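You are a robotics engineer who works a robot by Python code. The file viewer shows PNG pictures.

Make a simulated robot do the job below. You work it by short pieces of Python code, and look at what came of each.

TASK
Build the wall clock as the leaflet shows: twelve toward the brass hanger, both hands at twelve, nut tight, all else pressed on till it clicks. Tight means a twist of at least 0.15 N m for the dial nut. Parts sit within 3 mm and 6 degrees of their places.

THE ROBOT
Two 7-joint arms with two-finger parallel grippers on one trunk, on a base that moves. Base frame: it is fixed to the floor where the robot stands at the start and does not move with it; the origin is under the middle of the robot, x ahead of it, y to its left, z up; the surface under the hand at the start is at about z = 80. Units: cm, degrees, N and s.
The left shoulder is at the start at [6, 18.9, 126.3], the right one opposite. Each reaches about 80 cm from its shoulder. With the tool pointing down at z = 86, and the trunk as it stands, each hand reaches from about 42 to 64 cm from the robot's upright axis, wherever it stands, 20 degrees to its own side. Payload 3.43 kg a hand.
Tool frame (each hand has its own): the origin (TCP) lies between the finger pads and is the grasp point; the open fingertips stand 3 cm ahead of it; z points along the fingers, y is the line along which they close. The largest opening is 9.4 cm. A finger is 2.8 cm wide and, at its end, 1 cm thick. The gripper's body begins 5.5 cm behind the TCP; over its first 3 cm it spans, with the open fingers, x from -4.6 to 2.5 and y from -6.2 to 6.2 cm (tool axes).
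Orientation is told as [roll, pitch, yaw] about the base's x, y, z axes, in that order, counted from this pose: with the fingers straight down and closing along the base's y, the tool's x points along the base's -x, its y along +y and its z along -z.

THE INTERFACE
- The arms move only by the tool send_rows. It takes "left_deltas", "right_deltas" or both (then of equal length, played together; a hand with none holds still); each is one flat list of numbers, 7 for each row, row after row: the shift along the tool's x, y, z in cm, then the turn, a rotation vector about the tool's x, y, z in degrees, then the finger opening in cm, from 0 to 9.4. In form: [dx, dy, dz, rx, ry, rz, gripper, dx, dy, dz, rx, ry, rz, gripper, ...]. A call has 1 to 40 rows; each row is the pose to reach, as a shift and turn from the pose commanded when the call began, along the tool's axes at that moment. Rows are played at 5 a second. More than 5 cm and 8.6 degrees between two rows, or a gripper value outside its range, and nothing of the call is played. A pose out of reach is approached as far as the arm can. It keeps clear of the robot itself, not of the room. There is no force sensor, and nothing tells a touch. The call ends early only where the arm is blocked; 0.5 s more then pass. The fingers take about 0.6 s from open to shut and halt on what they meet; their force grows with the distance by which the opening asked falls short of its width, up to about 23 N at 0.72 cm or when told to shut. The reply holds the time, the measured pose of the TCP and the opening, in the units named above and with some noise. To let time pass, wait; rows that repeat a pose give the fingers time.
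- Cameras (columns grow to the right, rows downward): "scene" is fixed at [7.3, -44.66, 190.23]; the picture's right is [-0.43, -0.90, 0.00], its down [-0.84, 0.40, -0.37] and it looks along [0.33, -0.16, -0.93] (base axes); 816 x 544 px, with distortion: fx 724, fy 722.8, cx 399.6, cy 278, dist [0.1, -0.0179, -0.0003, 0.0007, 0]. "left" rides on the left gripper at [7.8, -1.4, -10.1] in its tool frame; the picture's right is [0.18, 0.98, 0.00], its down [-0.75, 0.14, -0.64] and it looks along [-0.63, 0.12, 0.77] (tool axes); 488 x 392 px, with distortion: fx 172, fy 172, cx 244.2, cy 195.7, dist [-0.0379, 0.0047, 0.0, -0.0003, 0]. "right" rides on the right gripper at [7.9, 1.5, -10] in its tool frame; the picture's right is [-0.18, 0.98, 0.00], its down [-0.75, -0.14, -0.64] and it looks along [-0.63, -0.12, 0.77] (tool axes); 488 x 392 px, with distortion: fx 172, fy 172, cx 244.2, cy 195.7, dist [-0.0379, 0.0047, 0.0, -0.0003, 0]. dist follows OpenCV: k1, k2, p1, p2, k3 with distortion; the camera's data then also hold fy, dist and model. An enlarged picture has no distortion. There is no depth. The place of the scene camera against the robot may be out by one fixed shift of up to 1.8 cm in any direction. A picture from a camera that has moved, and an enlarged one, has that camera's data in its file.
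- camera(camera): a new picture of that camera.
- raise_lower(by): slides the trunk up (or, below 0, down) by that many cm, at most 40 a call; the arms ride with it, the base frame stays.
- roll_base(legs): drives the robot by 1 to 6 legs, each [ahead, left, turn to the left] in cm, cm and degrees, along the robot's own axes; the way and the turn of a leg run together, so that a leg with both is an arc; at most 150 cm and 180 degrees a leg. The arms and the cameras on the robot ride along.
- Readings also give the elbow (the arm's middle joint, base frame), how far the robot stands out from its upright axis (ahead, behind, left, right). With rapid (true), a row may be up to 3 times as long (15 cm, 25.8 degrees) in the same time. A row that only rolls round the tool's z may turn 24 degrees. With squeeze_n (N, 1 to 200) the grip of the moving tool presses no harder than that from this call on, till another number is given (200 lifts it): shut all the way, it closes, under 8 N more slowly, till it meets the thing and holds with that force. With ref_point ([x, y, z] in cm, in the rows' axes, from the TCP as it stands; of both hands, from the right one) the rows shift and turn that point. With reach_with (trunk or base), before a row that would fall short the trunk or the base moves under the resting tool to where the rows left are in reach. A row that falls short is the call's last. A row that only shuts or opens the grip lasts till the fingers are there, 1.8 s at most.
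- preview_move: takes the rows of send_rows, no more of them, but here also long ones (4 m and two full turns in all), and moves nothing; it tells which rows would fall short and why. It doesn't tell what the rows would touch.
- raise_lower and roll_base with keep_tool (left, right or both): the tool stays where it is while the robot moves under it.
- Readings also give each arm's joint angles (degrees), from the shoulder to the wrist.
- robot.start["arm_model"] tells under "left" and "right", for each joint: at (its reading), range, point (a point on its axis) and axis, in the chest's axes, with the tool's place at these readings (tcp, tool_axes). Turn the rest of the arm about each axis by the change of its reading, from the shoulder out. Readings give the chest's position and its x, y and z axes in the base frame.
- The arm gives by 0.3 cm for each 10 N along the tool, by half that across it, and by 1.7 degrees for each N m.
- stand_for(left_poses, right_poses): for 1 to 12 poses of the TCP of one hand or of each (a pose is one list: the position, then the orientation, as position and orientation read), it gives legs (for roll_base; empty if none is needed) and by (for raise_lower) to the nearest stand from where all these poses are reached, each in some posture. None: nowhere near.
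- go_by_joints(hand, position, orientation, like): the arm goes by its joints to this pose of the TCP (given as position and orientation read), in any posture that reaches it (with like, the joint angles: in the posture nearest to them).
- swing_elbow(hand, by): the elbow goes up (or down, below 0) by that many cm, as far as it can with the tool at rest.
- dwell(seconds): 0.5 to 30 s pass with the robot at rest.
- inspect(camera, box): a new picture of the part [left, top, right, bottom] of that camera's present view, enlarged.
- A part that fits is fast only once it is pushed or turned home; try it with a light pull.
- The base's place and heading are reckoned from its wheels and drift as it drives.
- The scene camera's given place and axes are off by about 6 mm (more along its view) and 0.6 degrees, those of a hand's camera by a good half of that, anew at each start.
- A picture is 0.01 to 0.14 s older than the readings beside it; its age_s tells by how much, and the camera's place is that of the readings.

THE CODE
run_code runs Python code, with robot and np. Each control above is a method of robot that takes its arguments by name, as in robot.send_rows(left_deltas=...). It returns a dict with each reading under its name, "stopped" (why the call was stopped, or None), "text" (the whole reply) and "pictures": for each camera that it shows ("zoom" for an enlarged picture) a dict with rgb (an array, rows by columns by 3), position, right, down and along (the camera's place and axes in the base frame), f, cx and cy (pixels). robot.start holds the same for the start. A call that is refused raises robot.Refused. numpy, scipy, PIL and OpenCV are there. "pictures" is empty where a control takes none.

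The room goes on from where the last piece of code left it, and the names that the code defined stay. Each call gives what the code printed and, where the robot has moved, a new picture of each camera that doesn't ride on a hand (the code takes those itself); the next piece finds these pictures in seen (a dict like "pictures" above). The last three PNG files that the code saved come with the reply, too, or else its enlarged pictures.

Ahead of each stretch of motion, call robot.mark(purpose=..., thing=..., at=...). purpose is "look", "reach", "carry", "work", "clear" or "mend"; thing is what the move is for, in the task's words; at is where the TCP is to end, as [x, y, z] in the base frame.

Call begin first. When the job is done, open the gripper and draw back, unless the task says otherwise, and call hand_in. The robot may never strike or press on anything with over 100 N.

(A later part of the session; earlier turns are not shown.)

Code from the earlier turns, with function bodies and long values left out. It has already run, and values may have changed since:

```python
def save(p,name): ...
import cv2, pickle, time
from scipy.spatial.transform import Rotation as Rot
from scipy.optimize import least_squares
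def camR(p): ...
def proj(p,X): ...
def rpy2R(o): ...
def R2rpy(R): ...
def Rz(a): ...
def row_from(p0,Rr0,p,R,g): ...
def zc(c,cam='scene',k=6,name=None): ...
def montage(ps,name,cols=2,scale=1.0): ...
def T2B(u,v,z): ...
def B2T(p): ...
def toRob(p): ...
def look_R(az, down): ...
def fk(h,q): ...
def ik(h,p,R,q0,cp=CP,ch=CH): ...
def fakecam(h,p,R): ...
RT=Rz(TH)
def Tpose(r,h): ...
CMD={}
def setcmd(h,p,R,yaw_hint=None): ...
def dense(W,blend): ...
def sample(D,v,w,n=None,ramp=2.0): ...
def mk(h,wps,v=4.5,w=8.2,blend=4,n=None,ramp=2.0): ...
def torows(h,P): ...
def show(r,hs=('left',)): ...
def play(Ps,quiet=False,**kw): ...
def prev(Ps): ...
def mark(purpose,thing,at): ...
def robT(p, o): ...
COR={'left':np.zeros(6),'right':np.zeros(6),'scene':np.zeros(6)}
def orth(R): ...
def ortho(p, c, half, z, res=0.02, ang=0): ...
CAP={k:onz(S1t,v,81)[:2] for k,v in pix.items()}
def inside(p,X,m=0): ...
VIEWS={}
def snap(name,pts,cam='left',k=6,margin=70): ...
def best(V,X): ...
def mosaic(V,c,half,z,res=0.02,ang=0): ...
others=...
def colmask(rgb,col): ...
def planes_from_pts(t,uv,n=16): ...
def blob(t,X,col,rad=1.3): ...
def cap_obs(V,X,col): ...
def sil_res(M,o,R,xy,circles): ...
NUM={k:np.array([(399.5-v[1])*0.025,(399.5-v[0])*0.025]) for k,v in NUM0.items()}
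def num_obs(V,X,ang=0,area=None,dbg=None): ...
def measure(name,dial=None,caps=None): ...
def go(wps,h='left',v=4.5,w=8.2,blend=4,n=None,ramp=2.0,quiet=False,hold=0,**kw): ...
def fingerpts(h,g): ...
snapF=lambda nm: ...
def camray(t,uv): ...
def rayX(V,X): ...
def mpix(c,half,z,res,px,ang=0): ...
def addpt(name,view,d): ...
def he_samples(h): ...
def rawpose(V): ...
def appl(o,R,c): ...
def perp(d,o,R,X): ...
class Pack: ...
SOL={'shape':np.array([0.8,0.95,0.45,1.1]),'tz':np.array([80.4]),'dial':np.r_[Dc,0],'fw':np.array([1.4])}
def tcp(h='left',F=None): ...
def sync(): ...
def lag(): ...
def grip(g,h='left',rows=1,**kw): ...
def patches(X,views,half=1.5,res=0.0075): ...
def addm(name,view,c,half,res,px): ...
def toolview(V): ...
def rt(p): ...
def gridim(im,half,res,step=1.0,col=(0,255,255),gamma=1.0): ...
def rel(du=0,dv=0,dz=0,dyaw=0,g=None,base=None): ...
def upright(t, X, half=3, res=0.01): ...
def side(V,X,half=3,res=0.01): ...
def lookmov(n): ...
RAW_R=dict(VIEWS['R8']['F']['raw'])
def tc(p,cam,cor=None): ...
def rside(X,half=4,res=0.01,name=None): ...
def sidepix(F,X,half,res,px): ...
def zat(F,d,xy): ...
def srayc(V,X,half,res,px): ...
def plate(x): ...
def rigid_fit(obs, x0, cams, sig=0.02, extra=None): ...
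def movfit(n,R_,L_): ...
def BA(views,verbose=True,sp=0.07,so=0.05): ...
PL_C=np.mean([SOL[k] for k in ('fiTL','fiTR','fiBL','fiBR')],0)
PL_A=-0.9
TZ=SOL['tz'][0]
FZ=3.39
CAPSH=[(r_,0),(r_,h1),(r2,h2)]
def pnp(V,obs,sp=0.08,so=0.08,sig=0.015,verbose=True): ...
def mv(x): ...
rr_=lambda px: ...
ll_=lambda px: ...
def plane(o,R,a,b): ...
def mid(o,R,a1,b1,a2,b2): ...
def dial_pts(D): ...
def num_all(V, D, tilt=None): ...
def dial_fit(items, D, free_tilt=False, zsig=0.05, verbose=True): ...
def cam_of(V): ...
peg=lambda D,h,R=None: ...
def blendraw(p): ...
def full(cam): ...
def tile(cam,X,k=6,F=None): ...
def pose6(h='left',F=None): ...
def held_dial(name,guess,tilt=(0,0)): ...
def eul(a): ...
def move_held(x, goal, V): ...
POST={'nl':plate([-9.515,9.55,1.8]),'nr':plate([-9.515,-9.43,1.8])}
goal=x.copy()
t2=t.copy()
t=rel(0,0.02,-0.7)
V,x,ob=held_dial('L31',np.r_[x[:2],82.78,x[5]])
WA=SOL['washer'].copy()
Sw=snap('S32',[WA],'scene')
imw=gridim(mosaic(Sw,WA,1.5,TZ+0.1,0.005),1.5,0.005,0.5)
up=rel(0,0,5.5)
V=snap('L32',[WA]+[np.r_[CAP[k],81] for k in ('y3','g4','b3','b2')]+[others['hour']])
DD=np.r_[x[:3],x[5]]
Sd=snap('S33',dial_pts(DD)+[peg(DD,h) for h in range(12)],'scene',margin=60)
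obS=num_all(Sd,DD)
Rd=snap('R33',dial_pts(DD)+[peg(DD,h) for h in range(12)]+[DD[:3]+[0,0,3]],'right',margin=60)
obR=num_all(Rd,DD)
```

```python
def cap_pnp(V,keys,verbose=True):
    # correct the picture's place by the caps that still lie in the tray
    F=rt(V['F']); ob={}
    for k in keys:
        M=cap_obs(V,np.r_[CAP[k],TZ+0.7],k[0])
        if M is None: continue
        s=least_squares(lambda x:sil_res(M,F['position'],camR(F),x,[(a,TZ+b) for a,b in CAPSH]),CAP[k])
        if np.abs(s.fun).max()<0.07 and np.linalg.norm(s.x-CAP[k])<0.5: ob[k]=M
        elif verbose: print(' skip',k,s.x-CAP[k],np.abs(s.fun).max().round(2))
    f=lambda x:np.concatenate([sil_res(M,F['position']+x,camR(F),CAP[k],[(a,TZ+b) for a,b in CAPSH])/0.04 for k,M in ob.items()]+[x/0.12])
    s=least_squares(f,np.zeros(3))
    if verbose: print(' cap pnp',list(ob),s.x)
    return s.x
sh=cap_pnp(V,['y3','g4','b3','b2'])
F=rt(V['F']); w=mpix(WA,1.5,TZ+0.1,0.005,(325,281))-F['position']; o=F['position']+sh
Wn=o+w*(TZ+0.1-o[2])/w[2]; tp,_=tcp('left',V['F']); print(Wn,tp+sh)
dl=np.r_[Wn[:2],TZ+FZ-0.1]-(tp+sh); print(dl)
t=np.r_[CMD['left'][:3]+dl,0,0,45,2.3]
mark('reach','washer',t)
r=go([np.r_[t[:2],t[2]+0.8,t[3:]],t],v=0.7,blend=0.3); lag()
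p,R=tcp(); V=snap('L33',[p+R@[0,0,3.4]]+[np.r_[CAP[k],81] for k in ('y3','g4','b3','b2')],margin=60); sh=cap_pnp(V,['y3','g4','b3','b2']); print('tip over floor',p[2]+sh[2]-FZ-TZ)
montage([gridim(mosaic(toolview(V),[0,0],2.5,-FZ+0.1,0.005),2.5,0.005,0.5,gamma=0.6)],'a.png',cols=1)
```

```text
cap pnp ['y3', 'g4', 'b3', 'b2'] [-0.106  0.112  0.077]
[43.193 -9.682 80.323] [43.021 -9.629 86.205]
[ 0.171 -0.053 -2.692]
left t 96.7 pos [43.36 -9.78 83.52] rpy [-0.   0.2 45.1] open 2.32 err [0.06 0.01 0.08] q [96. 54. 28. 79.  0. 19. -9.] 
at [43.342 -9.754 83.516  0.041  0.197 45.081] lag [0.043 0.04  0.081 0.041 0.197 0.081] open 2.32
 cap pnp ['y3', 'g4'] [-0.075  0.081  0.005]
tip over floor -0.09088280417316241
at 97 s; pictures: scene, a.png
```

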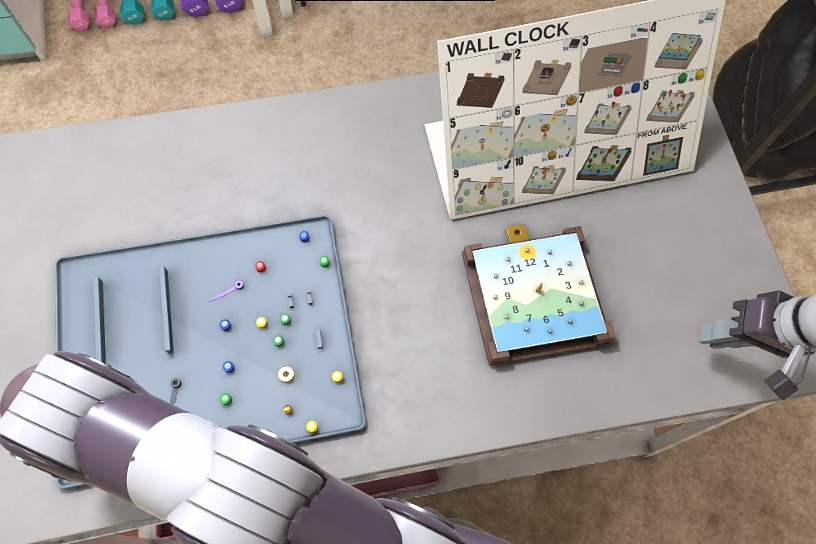

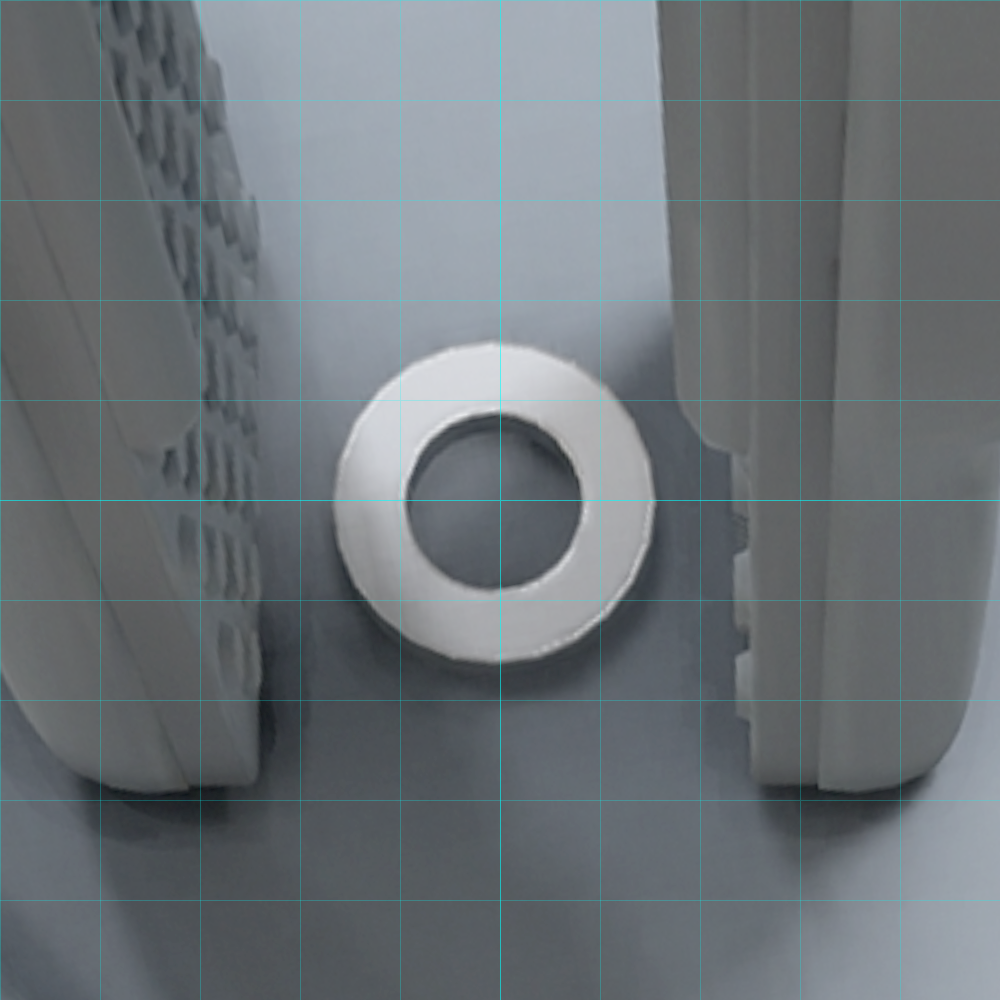

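```python
r=go([rel(0,0,-0.04,g=1.9)],n=1,quiet=True)
r=grip(0); lag()
mark('carry','washer',rel(dz=2))
r=go([rel(0,0,2.0)],v=1.0); lag()
p,R=tcp(); V=snap('L34',[p+R@[0,0,3.4]],margin=60)
montage([gridim(mosaic(toolview(V),[0,0],2.5,-FZ+0.1,0.005),2.5,0.005,0.5,gamma=0.6)],'a.png',cols=1)
for dz in (0.15,0.3,0.45,-0.15,-0.3):
    ob=num_all(Rd,DD+[0,0,dz,0]); print(dz,list(ob))
```

```text
left t 97.7 pos [43.38 -9.74 83.52] rpy [-0.2  0.  45.2] open 1.4 err [0.08 0.05 0.12] q [ 96.  54.  28.  79.   1.  19. -10.] 
at [43.404 -9.733 83.543 -0.284 -0.021 45.144] lag [ 0.105  0.061  0.148 -0.284 -0.021  0.144] open 1.4
left t 99.2 pos [43.28 -9.75 85.38] rpy [-0.3  0.1 45.2] open 1.4 err [-0.02  0.04 -0.02] q [ 96.  51.  28.  81.   1.  20. -10.] 
at [43.292 -9.723 85.375 -0.311  0.109 45.132] lag [-0.007  0.071 -0.02  -0.311  0.109  0.132] open 1.4
0.15 [12, 1, 2, 3, 4, 5, 6, 7, 8, 9, 10, 11]
0.3 [12, 1, 2, 3, 4, 5, 6, 7, 8, 9, 10, 11]
0.45 [2, 3, 4, 5, 6, 7, 8, 9]
-0.15 []
-0.3 [1]
at 99 s; pictures: scene, a.png
```

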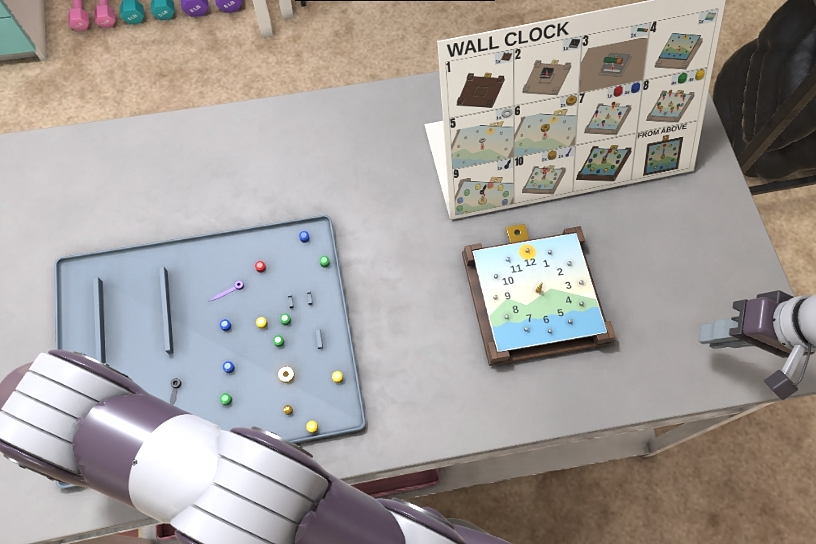

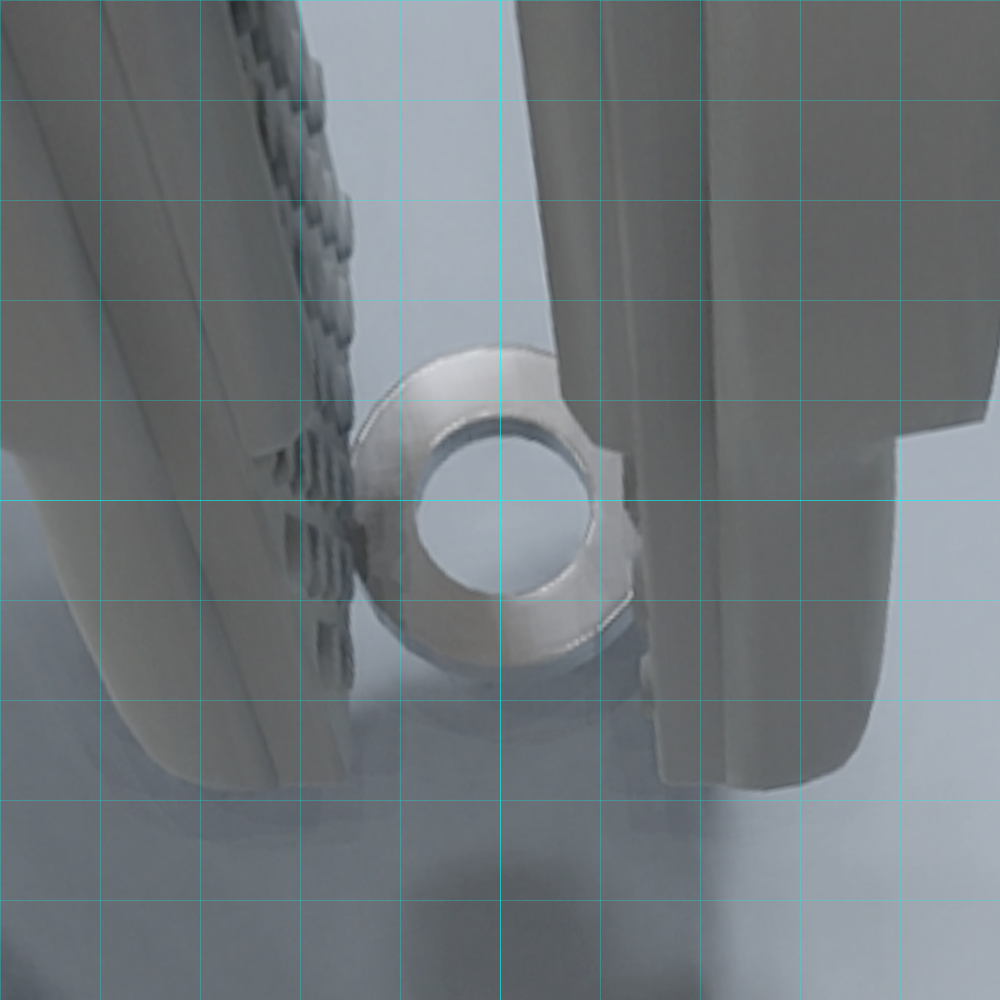

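```python
DD=np.array([54.09,-72.39,82.92,-1.08])
def dpt(x): return DD[:3]+Rz(DD[3])@np.array(x,float)
def numobs3(ob): return [(d,dpt(np.r_[NUM[k],0])) for k,d in ob.items()]
obR=num_all(Rd,DD+[0,0,0.25,0])
o,R=pnp(Rd,numobs3(obR),1.0,1.5,0.005)
o0,Ra=RT.T@np.array(RAW_R['position']),RT.T@orth(camR(RAW_R))
COR['right']=np.r_[Ra.T@(o-o0),Rot.from_matrix(Ra.T@R).as_rotvec(degrees=True)]; print(COR['right'],o)
obR=num_all(Rd,DD); o,R=pnp(Rd,numobs3(obR),1.0,1.5,0.005)
COR['right']=np.r_[Ra.T@(o-o0),Rot.from_matrix(Ra.T@R).as_rotvec(degrees=True)]; print(COR['right'],o)
def sideproj(F,X,half,res,P):
    f=X-F['position']; L=np.linalg.norm(f); f=f/L; rr=np.cross(f,[0,0,1.]); rr/=np.linalg.norm(rr); up=np.cross(rr,f)
    d=np.atleast_2d(P)-F['position']; n=int(round(2*half/res)); s=L/(d@f)
    return np.c_[(n-1)/2+s*(d@rr)/res,(n-1)/2-s*(d@up)/res]
def circ(c,r,n=48): a=np.linspace(0,2*np.pi,n); return np.array(c)+np.c_[r*np.cos(a),r*np.sin(a),0*a]
def draw(im,uv,col=(255,0,0)):
    cv2.polylines(im,[np.round(uv*8).astype(np.int32)],False,col,1,cv2.LINE_AA,3); return im
Fr=rt(Rd['F']); ims=[]
for h in range(1,13):
    X=peg(DD,h)+[0,0,0.3]; im=side(Rd,X,0.75,0.005)
    for r_,z in ((0.3,0),(0.3,0.6)): draw(im,sideproj(Fr,X,0.75,0.005,circ(peg(DD,h)+[0,0,z],r_)))
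    ims.append(im)
montage(ims,'a.png',cols=6)
X=DD[:3]+[0,0,1.6]; im=side(Rd,X,2,0.005)
for r_,z in ((0.375,0),(0.375,1.0),(0.3,1.85),(0.22,2.7),(0.14,3.3)): draw(im,sideproj(Fr,X,2,0.005,circ(DD[:3]+[0,0,z],r_)))
save({'rgb':im},'b.png')
t=[DD[0],DD[1],DD[2]+3.3+0.5+FZ,0,0,45]
mark('carry','washer',[DD[0],DD[1],DD[2]+FZ+0.1])
r=go([rel(0,0,6.5),np.r_[t[:2],92.3,t[3:],0],t],blend=[3,1.5]); sync()
```

```text
pnp shift [-0.565 -0.571 -0.432] turn [-0.239  0.676 -0.094] rms 0.002 n 12
[-0.283  0.319  0.58   0.228 -0.149 -0.106] [ 32.171 -94.042  97.446]
 pnp shift [ 0.007 -0.004 -0.003] turn [ 0.011  0.008 -0.003] rms 0.002 n 12
[-0.284  0.323  0.588  0.239 -0.141 -0.11 ] [ 32.178 -94.046  97.443]
left t 103.2 pos [ 53.98 -72.51  90.16] rpy [ 0.   0.  45.2] open 1.4 err [-0.11 -0.12  0.05] q [ 3. 50. 22. 76. -0. 32. 85.] 
sync [ 54.019 -72.481  90.187  -0.038   0.037  45.153] was off [-0.071 -0.091  0.077 -0.038  0.037  0.153]
at 103 s; pictures: scene, a.png, b.png
```

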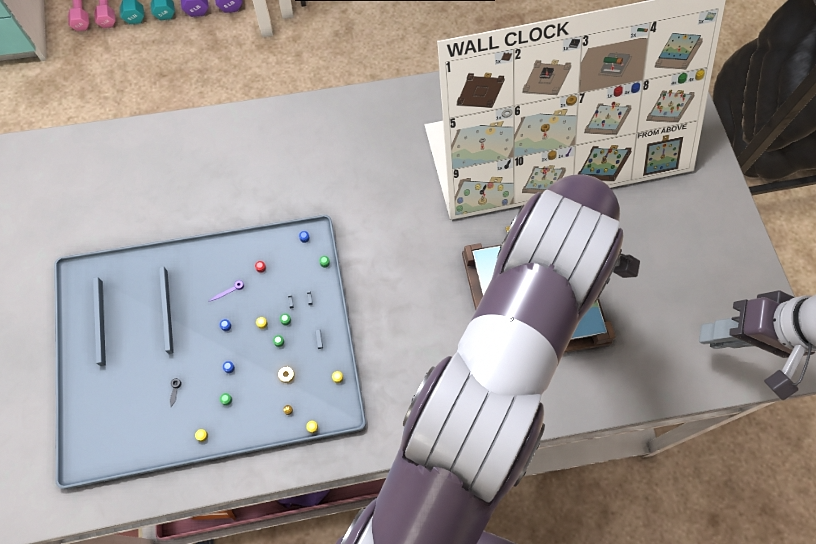

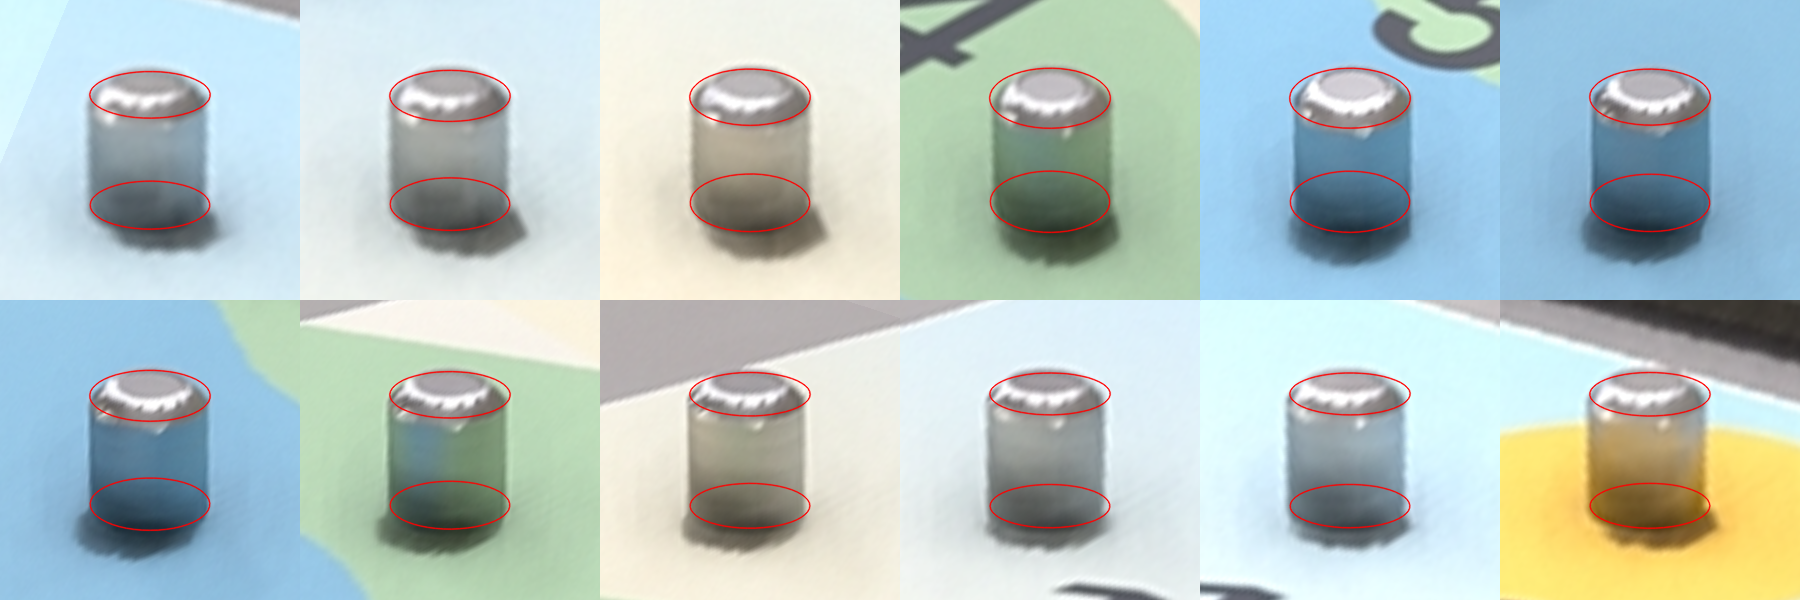

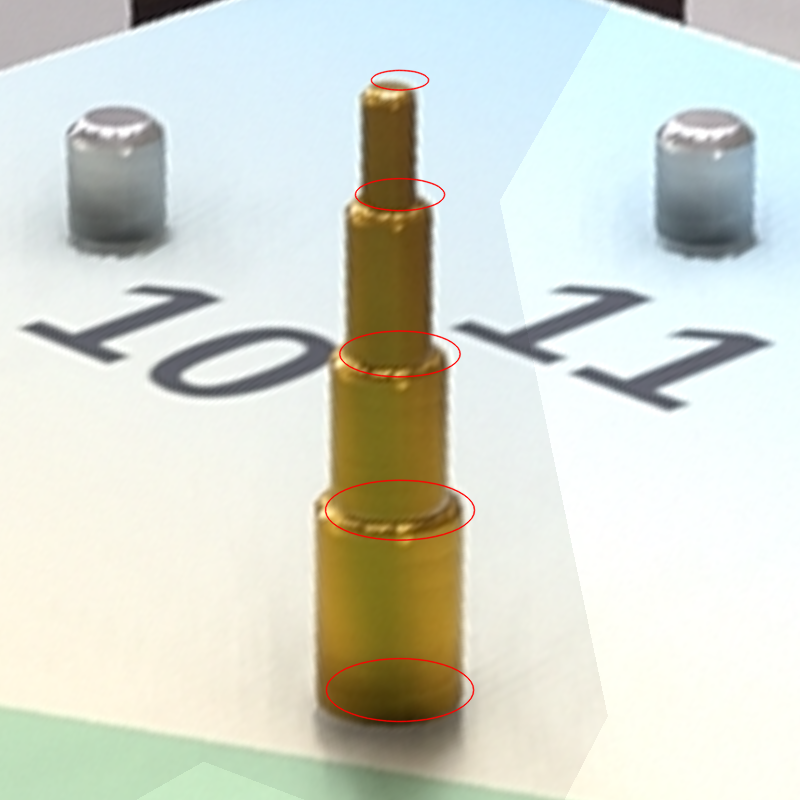

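```python
def fixview(V,o,R):
    def cv(t):
        d=dict(t); d.update(position=o,right=R[:,0],down=R[:,1],along=R[:,2],fixed=True); return d
    return {'F':cv(V['F']),'tiles':[cv(t) for t in V['tiles']],'cam':V['cam']}
def locL(name,extra=(),verbose=True):
    # left picture set placed against the dial; returns it with the tool's pose
    F=full('left'); p,R=tcp('left',F)
    vis=[]
    for X in dial_pts(DD):
        uv=proj(F,X)
        if uv[1]<225 and inside(F,X,8): vis.append(X)
    V=snap(name,[p+R@[0,0,3.2]]+list(extra)+vis,margin=75)
    ob=num_all(V,DD)
    o,Rc=pnp(V,numobs3(ob),0.15,0.1,0.005,verbose)
    o0,Ra=cam_of(V); dR=Rc@Ra.T
    return fixview(V,o,Rc),o+dR@(p-o0),dR@R
def locR(name,extra=(),verbose=True):
    V=snap(name,list(extra)+dial_pts(DD),'right',margin=75)
    ob=num_all(V,DD)
    o,Rc=pnp(V,numobs3(ob),0.08,0.1,0.005,verbose)
    return fixview(V,o,Rc)
def overlay(VL,VR,X,circles,half=2,res=0.005,name='a.png',gamma=0.8):
    ims=[]
    for V in (VL,VR):
        im=(255*(side(V,X,half,res)/255.)**gamma).astype(np.uint8)
        for c,r_,col in circles: draw(im,sideproj(V['F'],X,half,res,circ(c,r_)),col)
        ims.append(im)
    montage(ims,name)
SH=DD[:3]+[-0.04,0.03,0]
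VL,p,R=locL('L35',[SH+[0,0,z] for z in (0,3)]); VR=locR('R35',[SH+[0,0,z] for z in (0,3,4)])
wc=p+R@[0.03,-0.01,FZ-0.13]; print('tcp',p,'washer-shaft',wc-SH)
RED,CY=(255,0,0),(0,255,255)
overlay(VL,VR,SH+[0,0,2.3],[(wc,0.8,RED),(wc,0.43,RED)]+[(SH+[0,0,z],r_,CY) for r_,z in ((0.375,0),(0.375,1.0),(0.14,3.2))],half=2.5,res=0.00625)
```

```text
pnp shift [-0.05   0.209 -0.066] turn [ 0.08  -0.025  0.048] rms 0.003 n 8
 pnp shift [-0.021 -0.035  0.006] turn [-0.007  0.004 -0.002] rms 0.004 n 11
tcp [ 53.965 -72.288  90.11 ] washer-shaft [-0.102  0.038  3.93 ]
at 103 s; pictures: a.png
```

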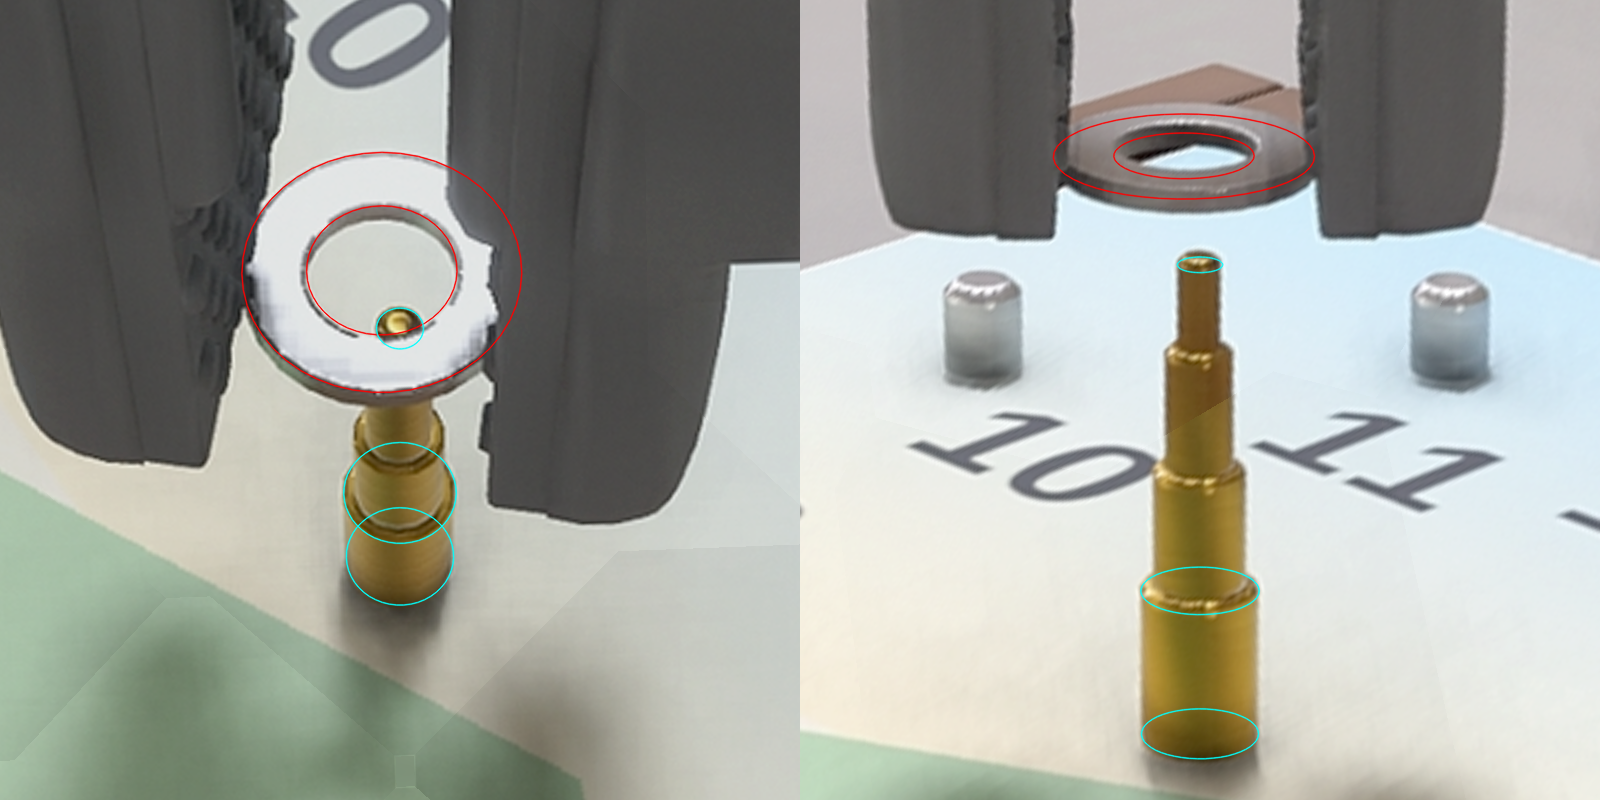

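```python
SH=DD[:3]+[-0.03,0.035,0]
mark('carry','washer',[SH[0],SH[1],DD[2]+FZ+0.1])
r=go([rel(0.125,-0.02,-0.3),rel(0.125,-0.02,-2.6)],v=0.6,blend=0.1); lag()
VL,p,R=locL('L36',[SH+[0,0,z] for z in (0,3)]); VR=locR('R36',[SH+[0,0,z] for z in (0,3)])
wc=p+R@[0.06,-0.01,FZ-0.18]; print('tcp',p,'washer-shaft',wc-SH)
overlay(VL,VR,SH+[0,0,1.3],[(wc,0.8,RED),(wc,0.43,RED)]+[(SH+[0,0,z],r_,CY) for r_,z in ((0.375,0),(0.375,1.0),(0.14,3.2))],half=2.5,res=0.00625)
```

```text
left t 104.8 pos [ 54.06 -72.34  87.57] rpy [ 0.   0.  45.2] open 1.4 err [-0.09  0.16 -0.02] q [ 3. 54. 22. 74. -0. 30. 85.] 
at [ 54.107 -72.367  87.586  -0.031  -0.009  45.089] lag [-0.038  0.134 -0.002  0.008 -0.046 -0.064] open 1.4
 pnp shift [ 0.027  0.037 -0.043] turn [0.071 0.011 0.05 ] rms 0.006 n 8
 pnp shift [-0.015 -0.072  0.013] turn [ 0.001 -0.018 -0.005] rms 0.006 n 10
tcp [ 54.124 -72.339  87.532] washer-shaft [ 0.027 -0.036  1.402]
at 105 s; pictures: scene, a.png
```

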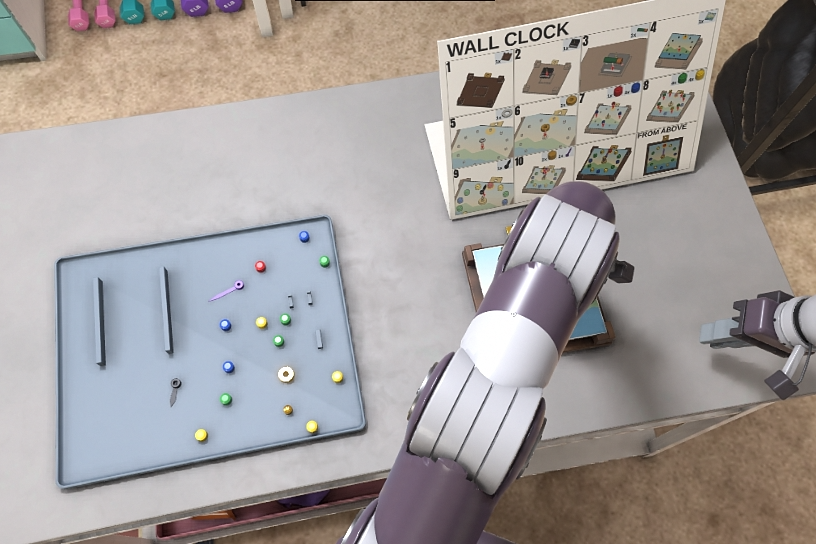

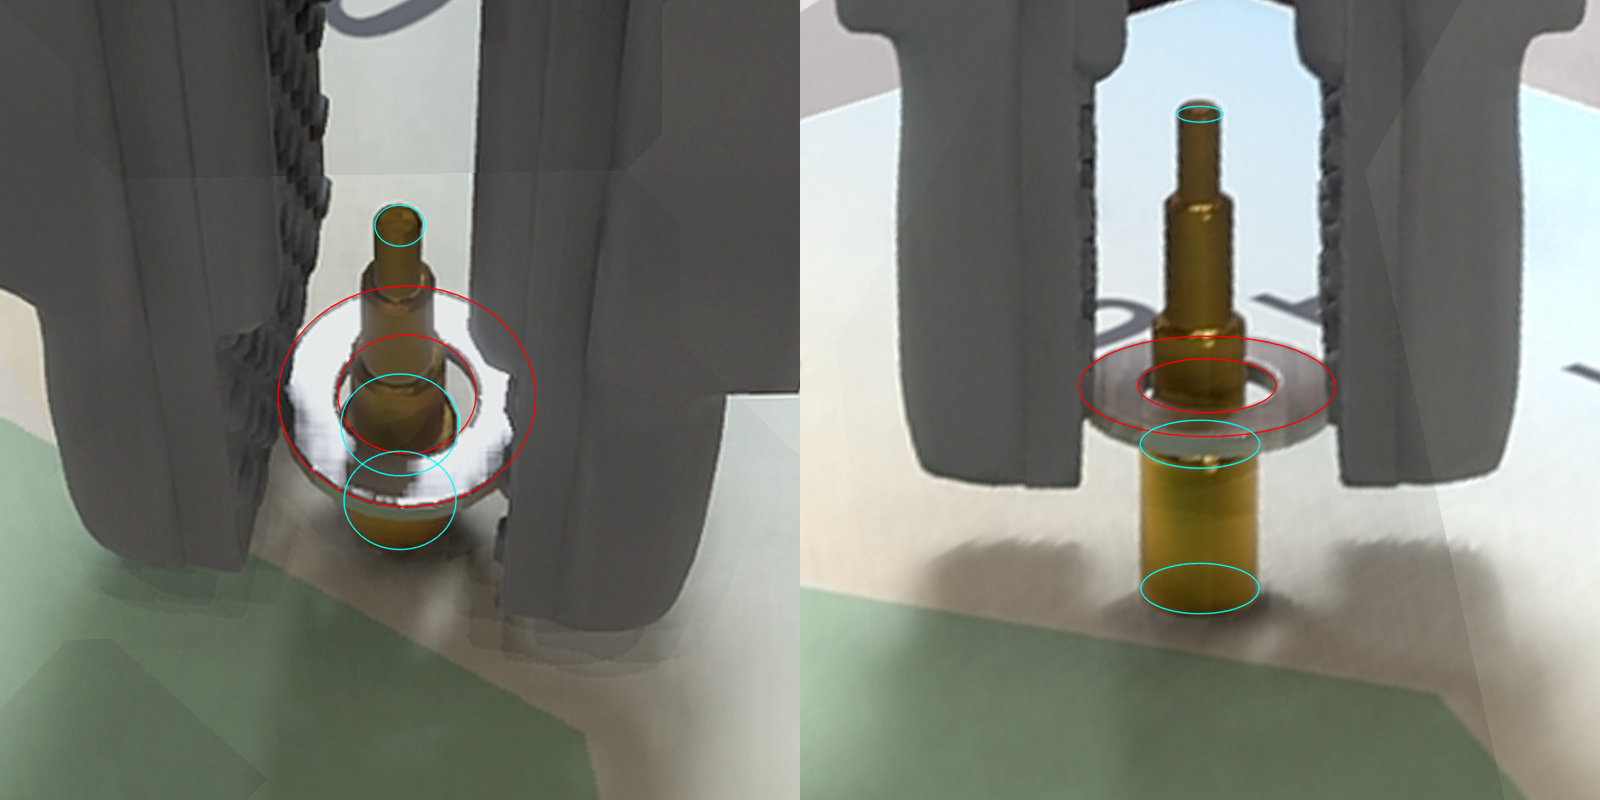

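```python
mark('carry','washer',rel(-0.035,0.04,-1.25))
r=go([rel(-0.035,0.04,-0.05),rel(-0.035,0.04,-1.25)],v=0.35,blend=0.02); lag()
VL,p,R=locL('L37',[SH+[0,0,z] for z in (0,3)]); VR=locR('R37',[SH+[0,0,z] for z in (0,3)])
wc=p+R@[0.06,-0.02,FZ-0.18]; print('tcp',p,'washer-shaft',wc-SH)
overlay(VL,VR,SH+[0,0,1.3],[(wc,0.8,RED)]+[(SH+[0,0,z],r_,CY) for r_,z in ((0.375,1.0),(0.14,3.2))],half=2.5,res=0.00625)
NU=np.array([49.6,-32.0,TZ+0.7]); Sn=snap('S37',[NU],'scene')
montage([gridim(mosaic(Sn,NU,2,NU[2],0.005),2,0.005,0.5),gridim(mosaic(VIEWS['L4'],NU,2,NU[2],0.005),2,0.005,0.5)],'b.png')
```

```text
left t 106.4 pos [ 54.14 -72.52  86.33] rpy [ 0.   0.  45.2] open 1.4 err [ 0.03 -0.06 -0.01] q [ 3. 56. 22. 72. -0. 29. 85.] 
at [ 54.197 -72.478  86.335  -0.048  -0.001  45.15 ] lag [ 0.088 -0.016 -0.002 -0.009 -0.037 -0.002] open 1.4
 pnp shift [-0.062  0.187 -0.071] turn [ 0.053 -0.084  0.022] rms 0.003 n 7
 pnp shift [-0.038 -0.073 -0.   ] turn [-0.028  0.001  0.02 ] rms 0.004 n 10
tcp [ 54.146 -72.309  86.257] washer-shaft [ 0.06  -0.017  0.127]
at 106 s; pictures: scene, a.png, b.png
```

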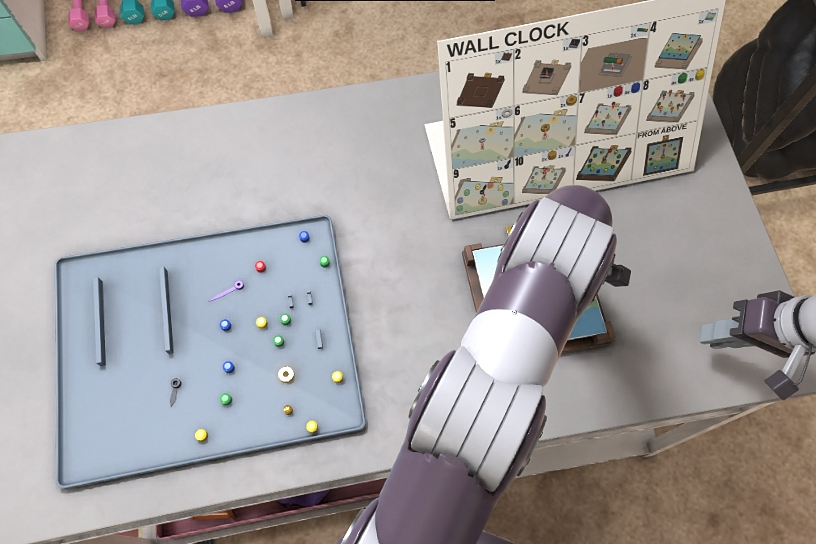

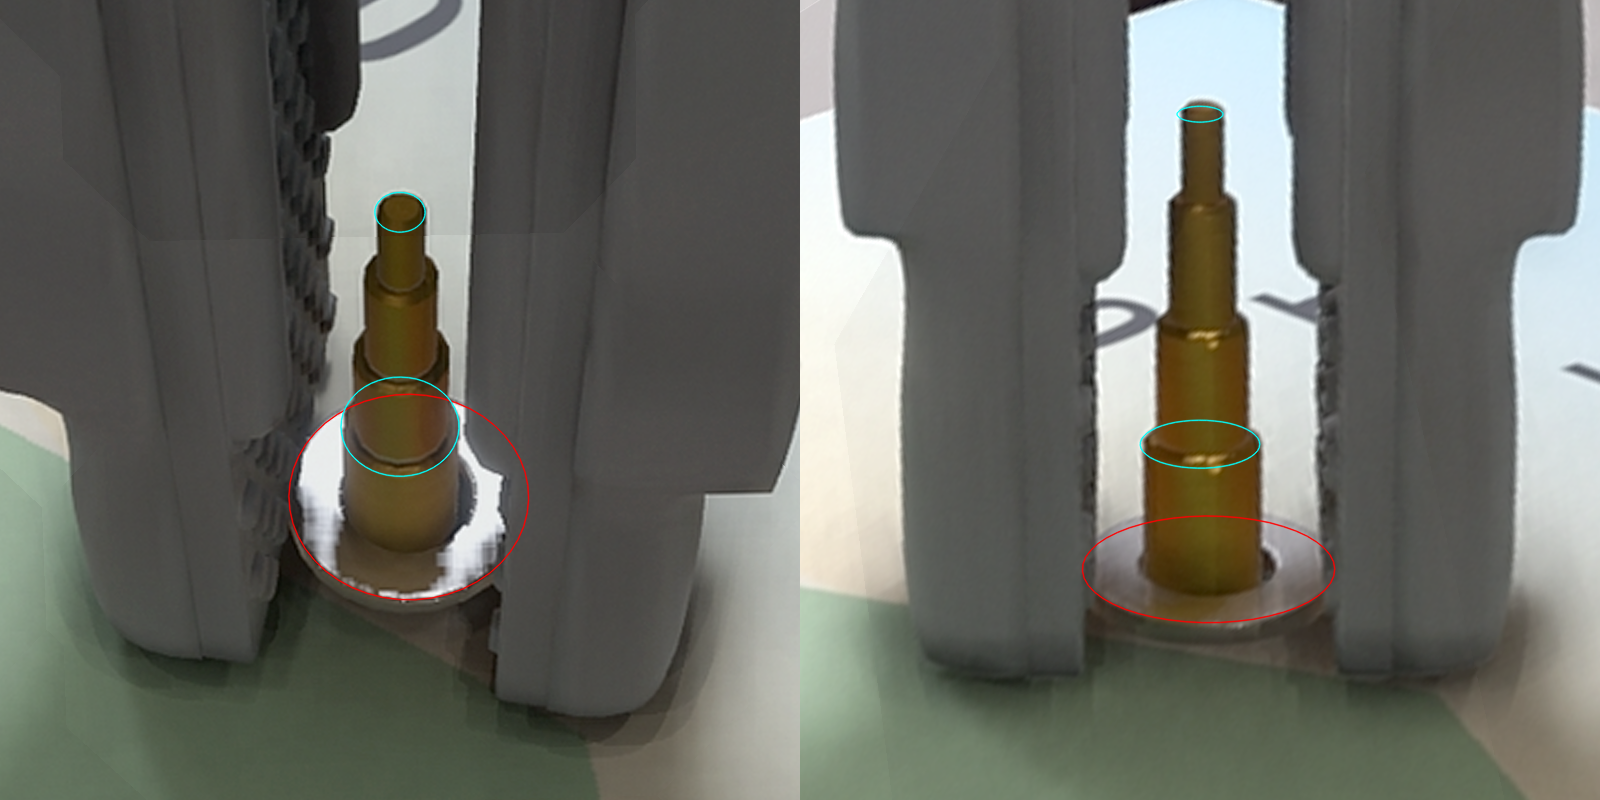

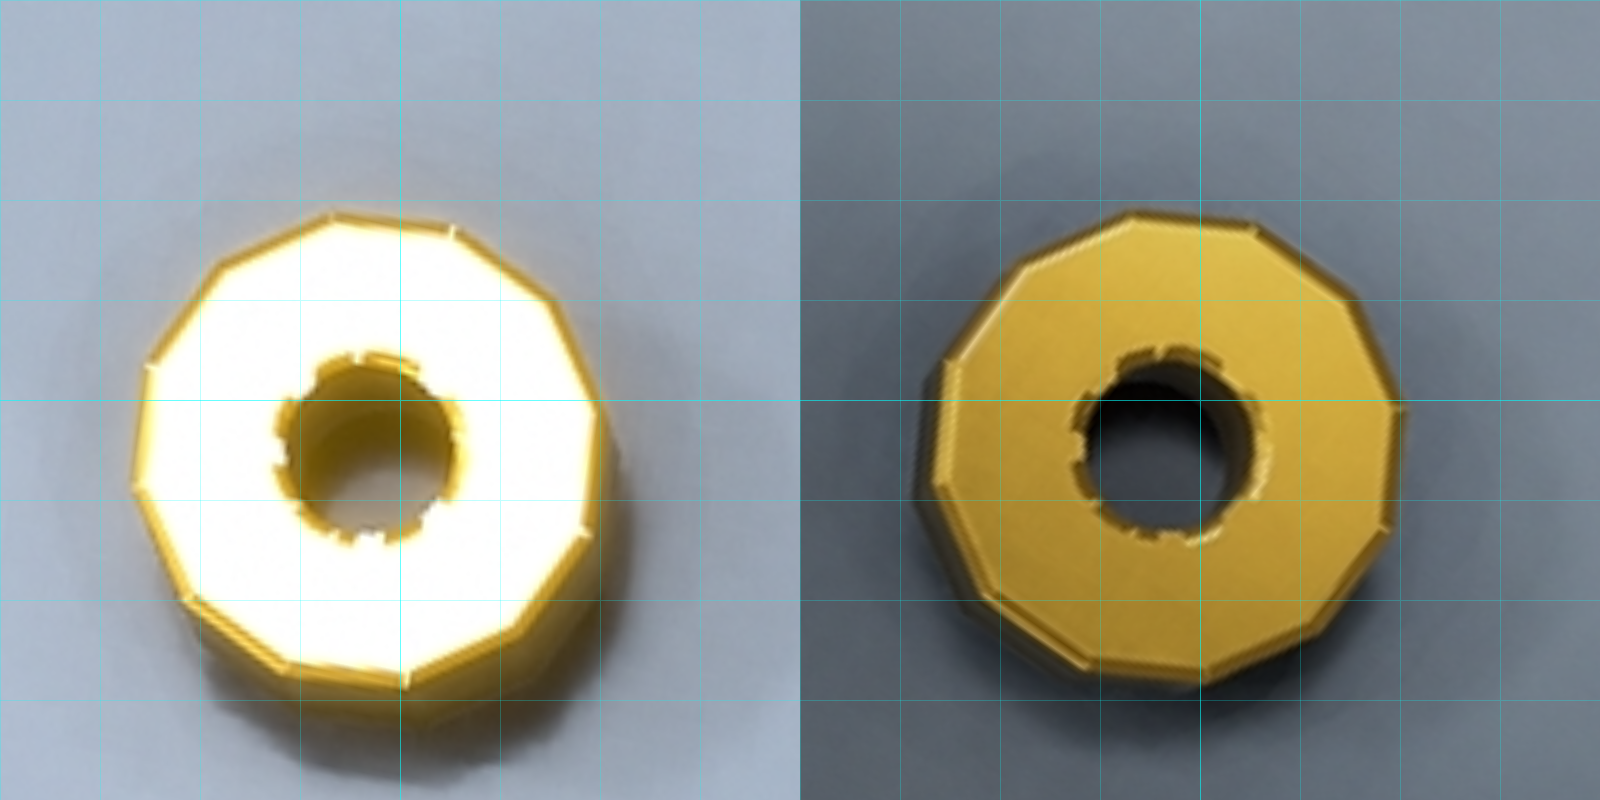

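```python
NU=np.array([49.35,-31.85,TZ+0.7])
mark('clear','washer',rel(dz=5))
go([rel(0,0,0.05,g=2.4)],n=1,hold=1,quiet=True)
mark('reach','nut',[NU[0],NU[1],86.3])
r=go([rel(0,0,5.5),[NU[0],NU[1],91,0,0,53.5,3.3],[NU[0],NU[1],86.4,0,0,53.5,3.3]],blend=[1.8,3]); sync()
near=[k for k in CAP if np.linalg.norm(CAP[k]-NU[:2])<13]
V=snap('L38',[NU]+[np.r_[CAP[k],81] for k in near]); sh=cap_pnp(V,near)
o,Rc=cam_of(V); Vf=fixview(V,o+sh,Rc); tp=tcp('left',V['F'])[0]+sh
montage([gridim(mosaic(Vf,NU,2,NU[2],0.005),2,0.005,0.5),rside(SH+[0,0,1.3],2.5,0.00625)],'a.png')
```

```text
left t 110.2 pos [ 49.5  -31.85  86.39] rpy [-0.2  0.1 53.2] open 3.22 err [ 0.15 -0.   -0.01] q [63. 38. 38. 98.  2.  6. 31.] 
sync [ 49.489 -31.803  86.41   -0.186   0.114  53.239] was off [ 0.139  0.047  0.01  -0.186  0.114 -0.261]
 skip g3 [ 0.33  -0.362] 0.54
 skip y1 [ 0.189 -0.244] 0.38
 cap pnp ['b3', 'g2', 'y2', 'y4'] [-0.053  0.057  0.02 ]
at 110 s; pictures: scene, a.png
```

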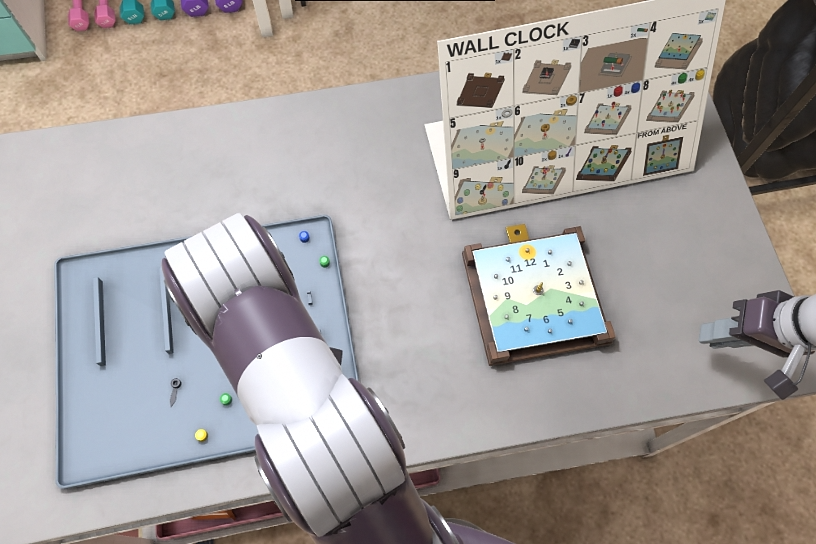

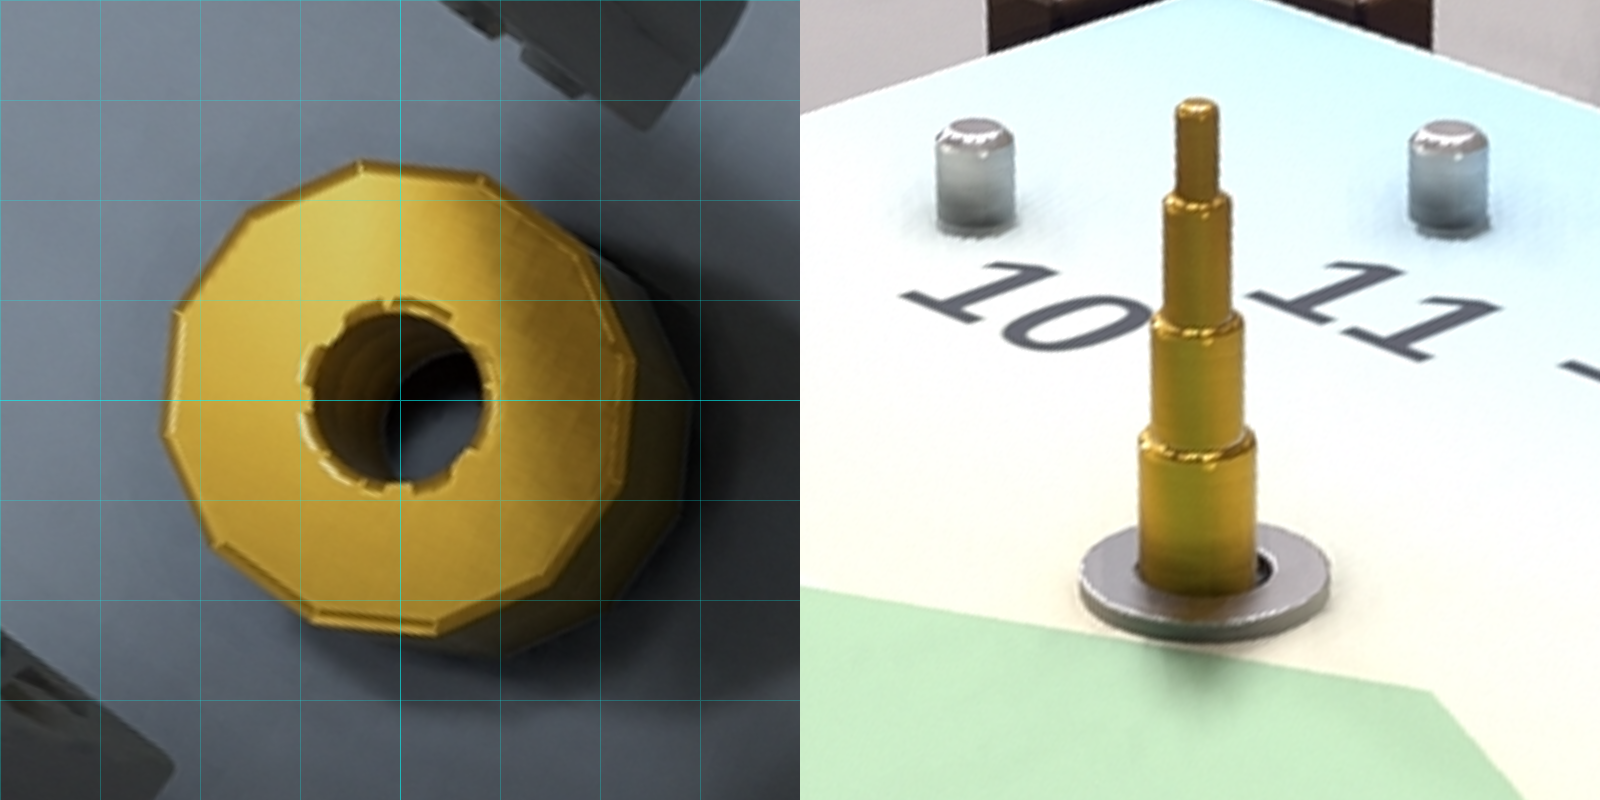

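```python
dl=np.r_[NU[0]+0.01,NU[1],TZ+FZ+0.06]-tp; t=np.r_[CMD['left'][:3]+dl,0,0,53.5,3.1]
mark('reach','nut',t)
r=go([np.r_[t[:2],t[2]+1.0,t[3:]],t],v=0.9,blend=0.3); lag()
r=grip(0); lag(); zgrip=pose6()[2]
mark('carry','nut',[SH[0],SH[1],DD[2]+FZ+1.1])
t=[SH[0],SH[1]-0.05,DD[2]+3.2+0.6+FZ,0,0,122]
r=go([np.r_[rel(0,0,6.5)[:5],65,0],np.r_[t[:2],92.3,0,0,119,0],t],blend=[3,1.5]); sync()
VL,p,R=locL('L39',[SH+[0,0,z] for z in (0,3,4.5)]); VR=locR('R39',[SH+[0,0,z] for z in (0,3,4)])
TV=toolview(VIEWS['L39'])
montage([gridim(mosaic(TV,[0,0],2.5,-FZ+0.68,0.005),2.5,0.005,0.5,gamma=0.7)],'b.png',cols=1)
nc=p+R@[0,0,FZ-0.68]; print(p,nc-SH)
overlay(VL,VR,SH+[0,0,3.0],[(nc,1.17,RED),(nc-[0,0,0.76],1.17,RED),(nc,0.43,RED)]+[(SH+[0,0,z],r_,CY) for r_,z in ((0.375,1.0),(0.14,3.2))],half=2.5,res=0.00625)
```

```text
left t 111.8 pos [ 49.39 -31.66  83.69] rpy [ 0.1 -0.5 53.3] open 3.22 err [-0.03  0.25  0.04] q [63. 43. 39. 94. -4.  4. 37.] 
at [ 49.411 -31.673  83.678   0.105  -0.456  53.308] lag [-0.002  0.234  0.026  0.105 -0.456 -0.192] open 3.22
left t 112.4 pos [ 49.41 -31.69  83.67] rpy [ 0.3 -0.3 53.7] open 2.28 err [-0.01  0.21  0.02] q [63. 44. 36. 96. -5.  3. 38.] 
at [ 49.452 -31.695  83.64    0.23   -0.272  53.66 ] lag [ 0.039  0.212 -0.012  0.23  -0.272  0.16 ] open 2.28
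left t 115.4 pos [ 54.24 -72.32  90.06] rpy [  0.2  -0.3 121.9] open 2.28 err [ 0.18  0.09 -0.05] q [  3.  50.  22.  75.   0.  32. 161.] 
sync [ 54.194 -72.264  90.062   0.206  -0.256 121.886] was off [ 0.134  0.141 -0.048  0.206 -0.256 -0.114]
 pnp shift [-0.107  0.013 -0.121] turn [-0.094  0.058 -0.019] rms 0.006 n 8
 pnp shift [-0.021 -0.062 -0.009] turn [-0.003 -0.008  0.014] rms 0.006 n 12
[ 54.066 -72.248  89.955] [-0.013  0.115  4.325]
at 115 s; pictures: scene, b.png, a.png
```

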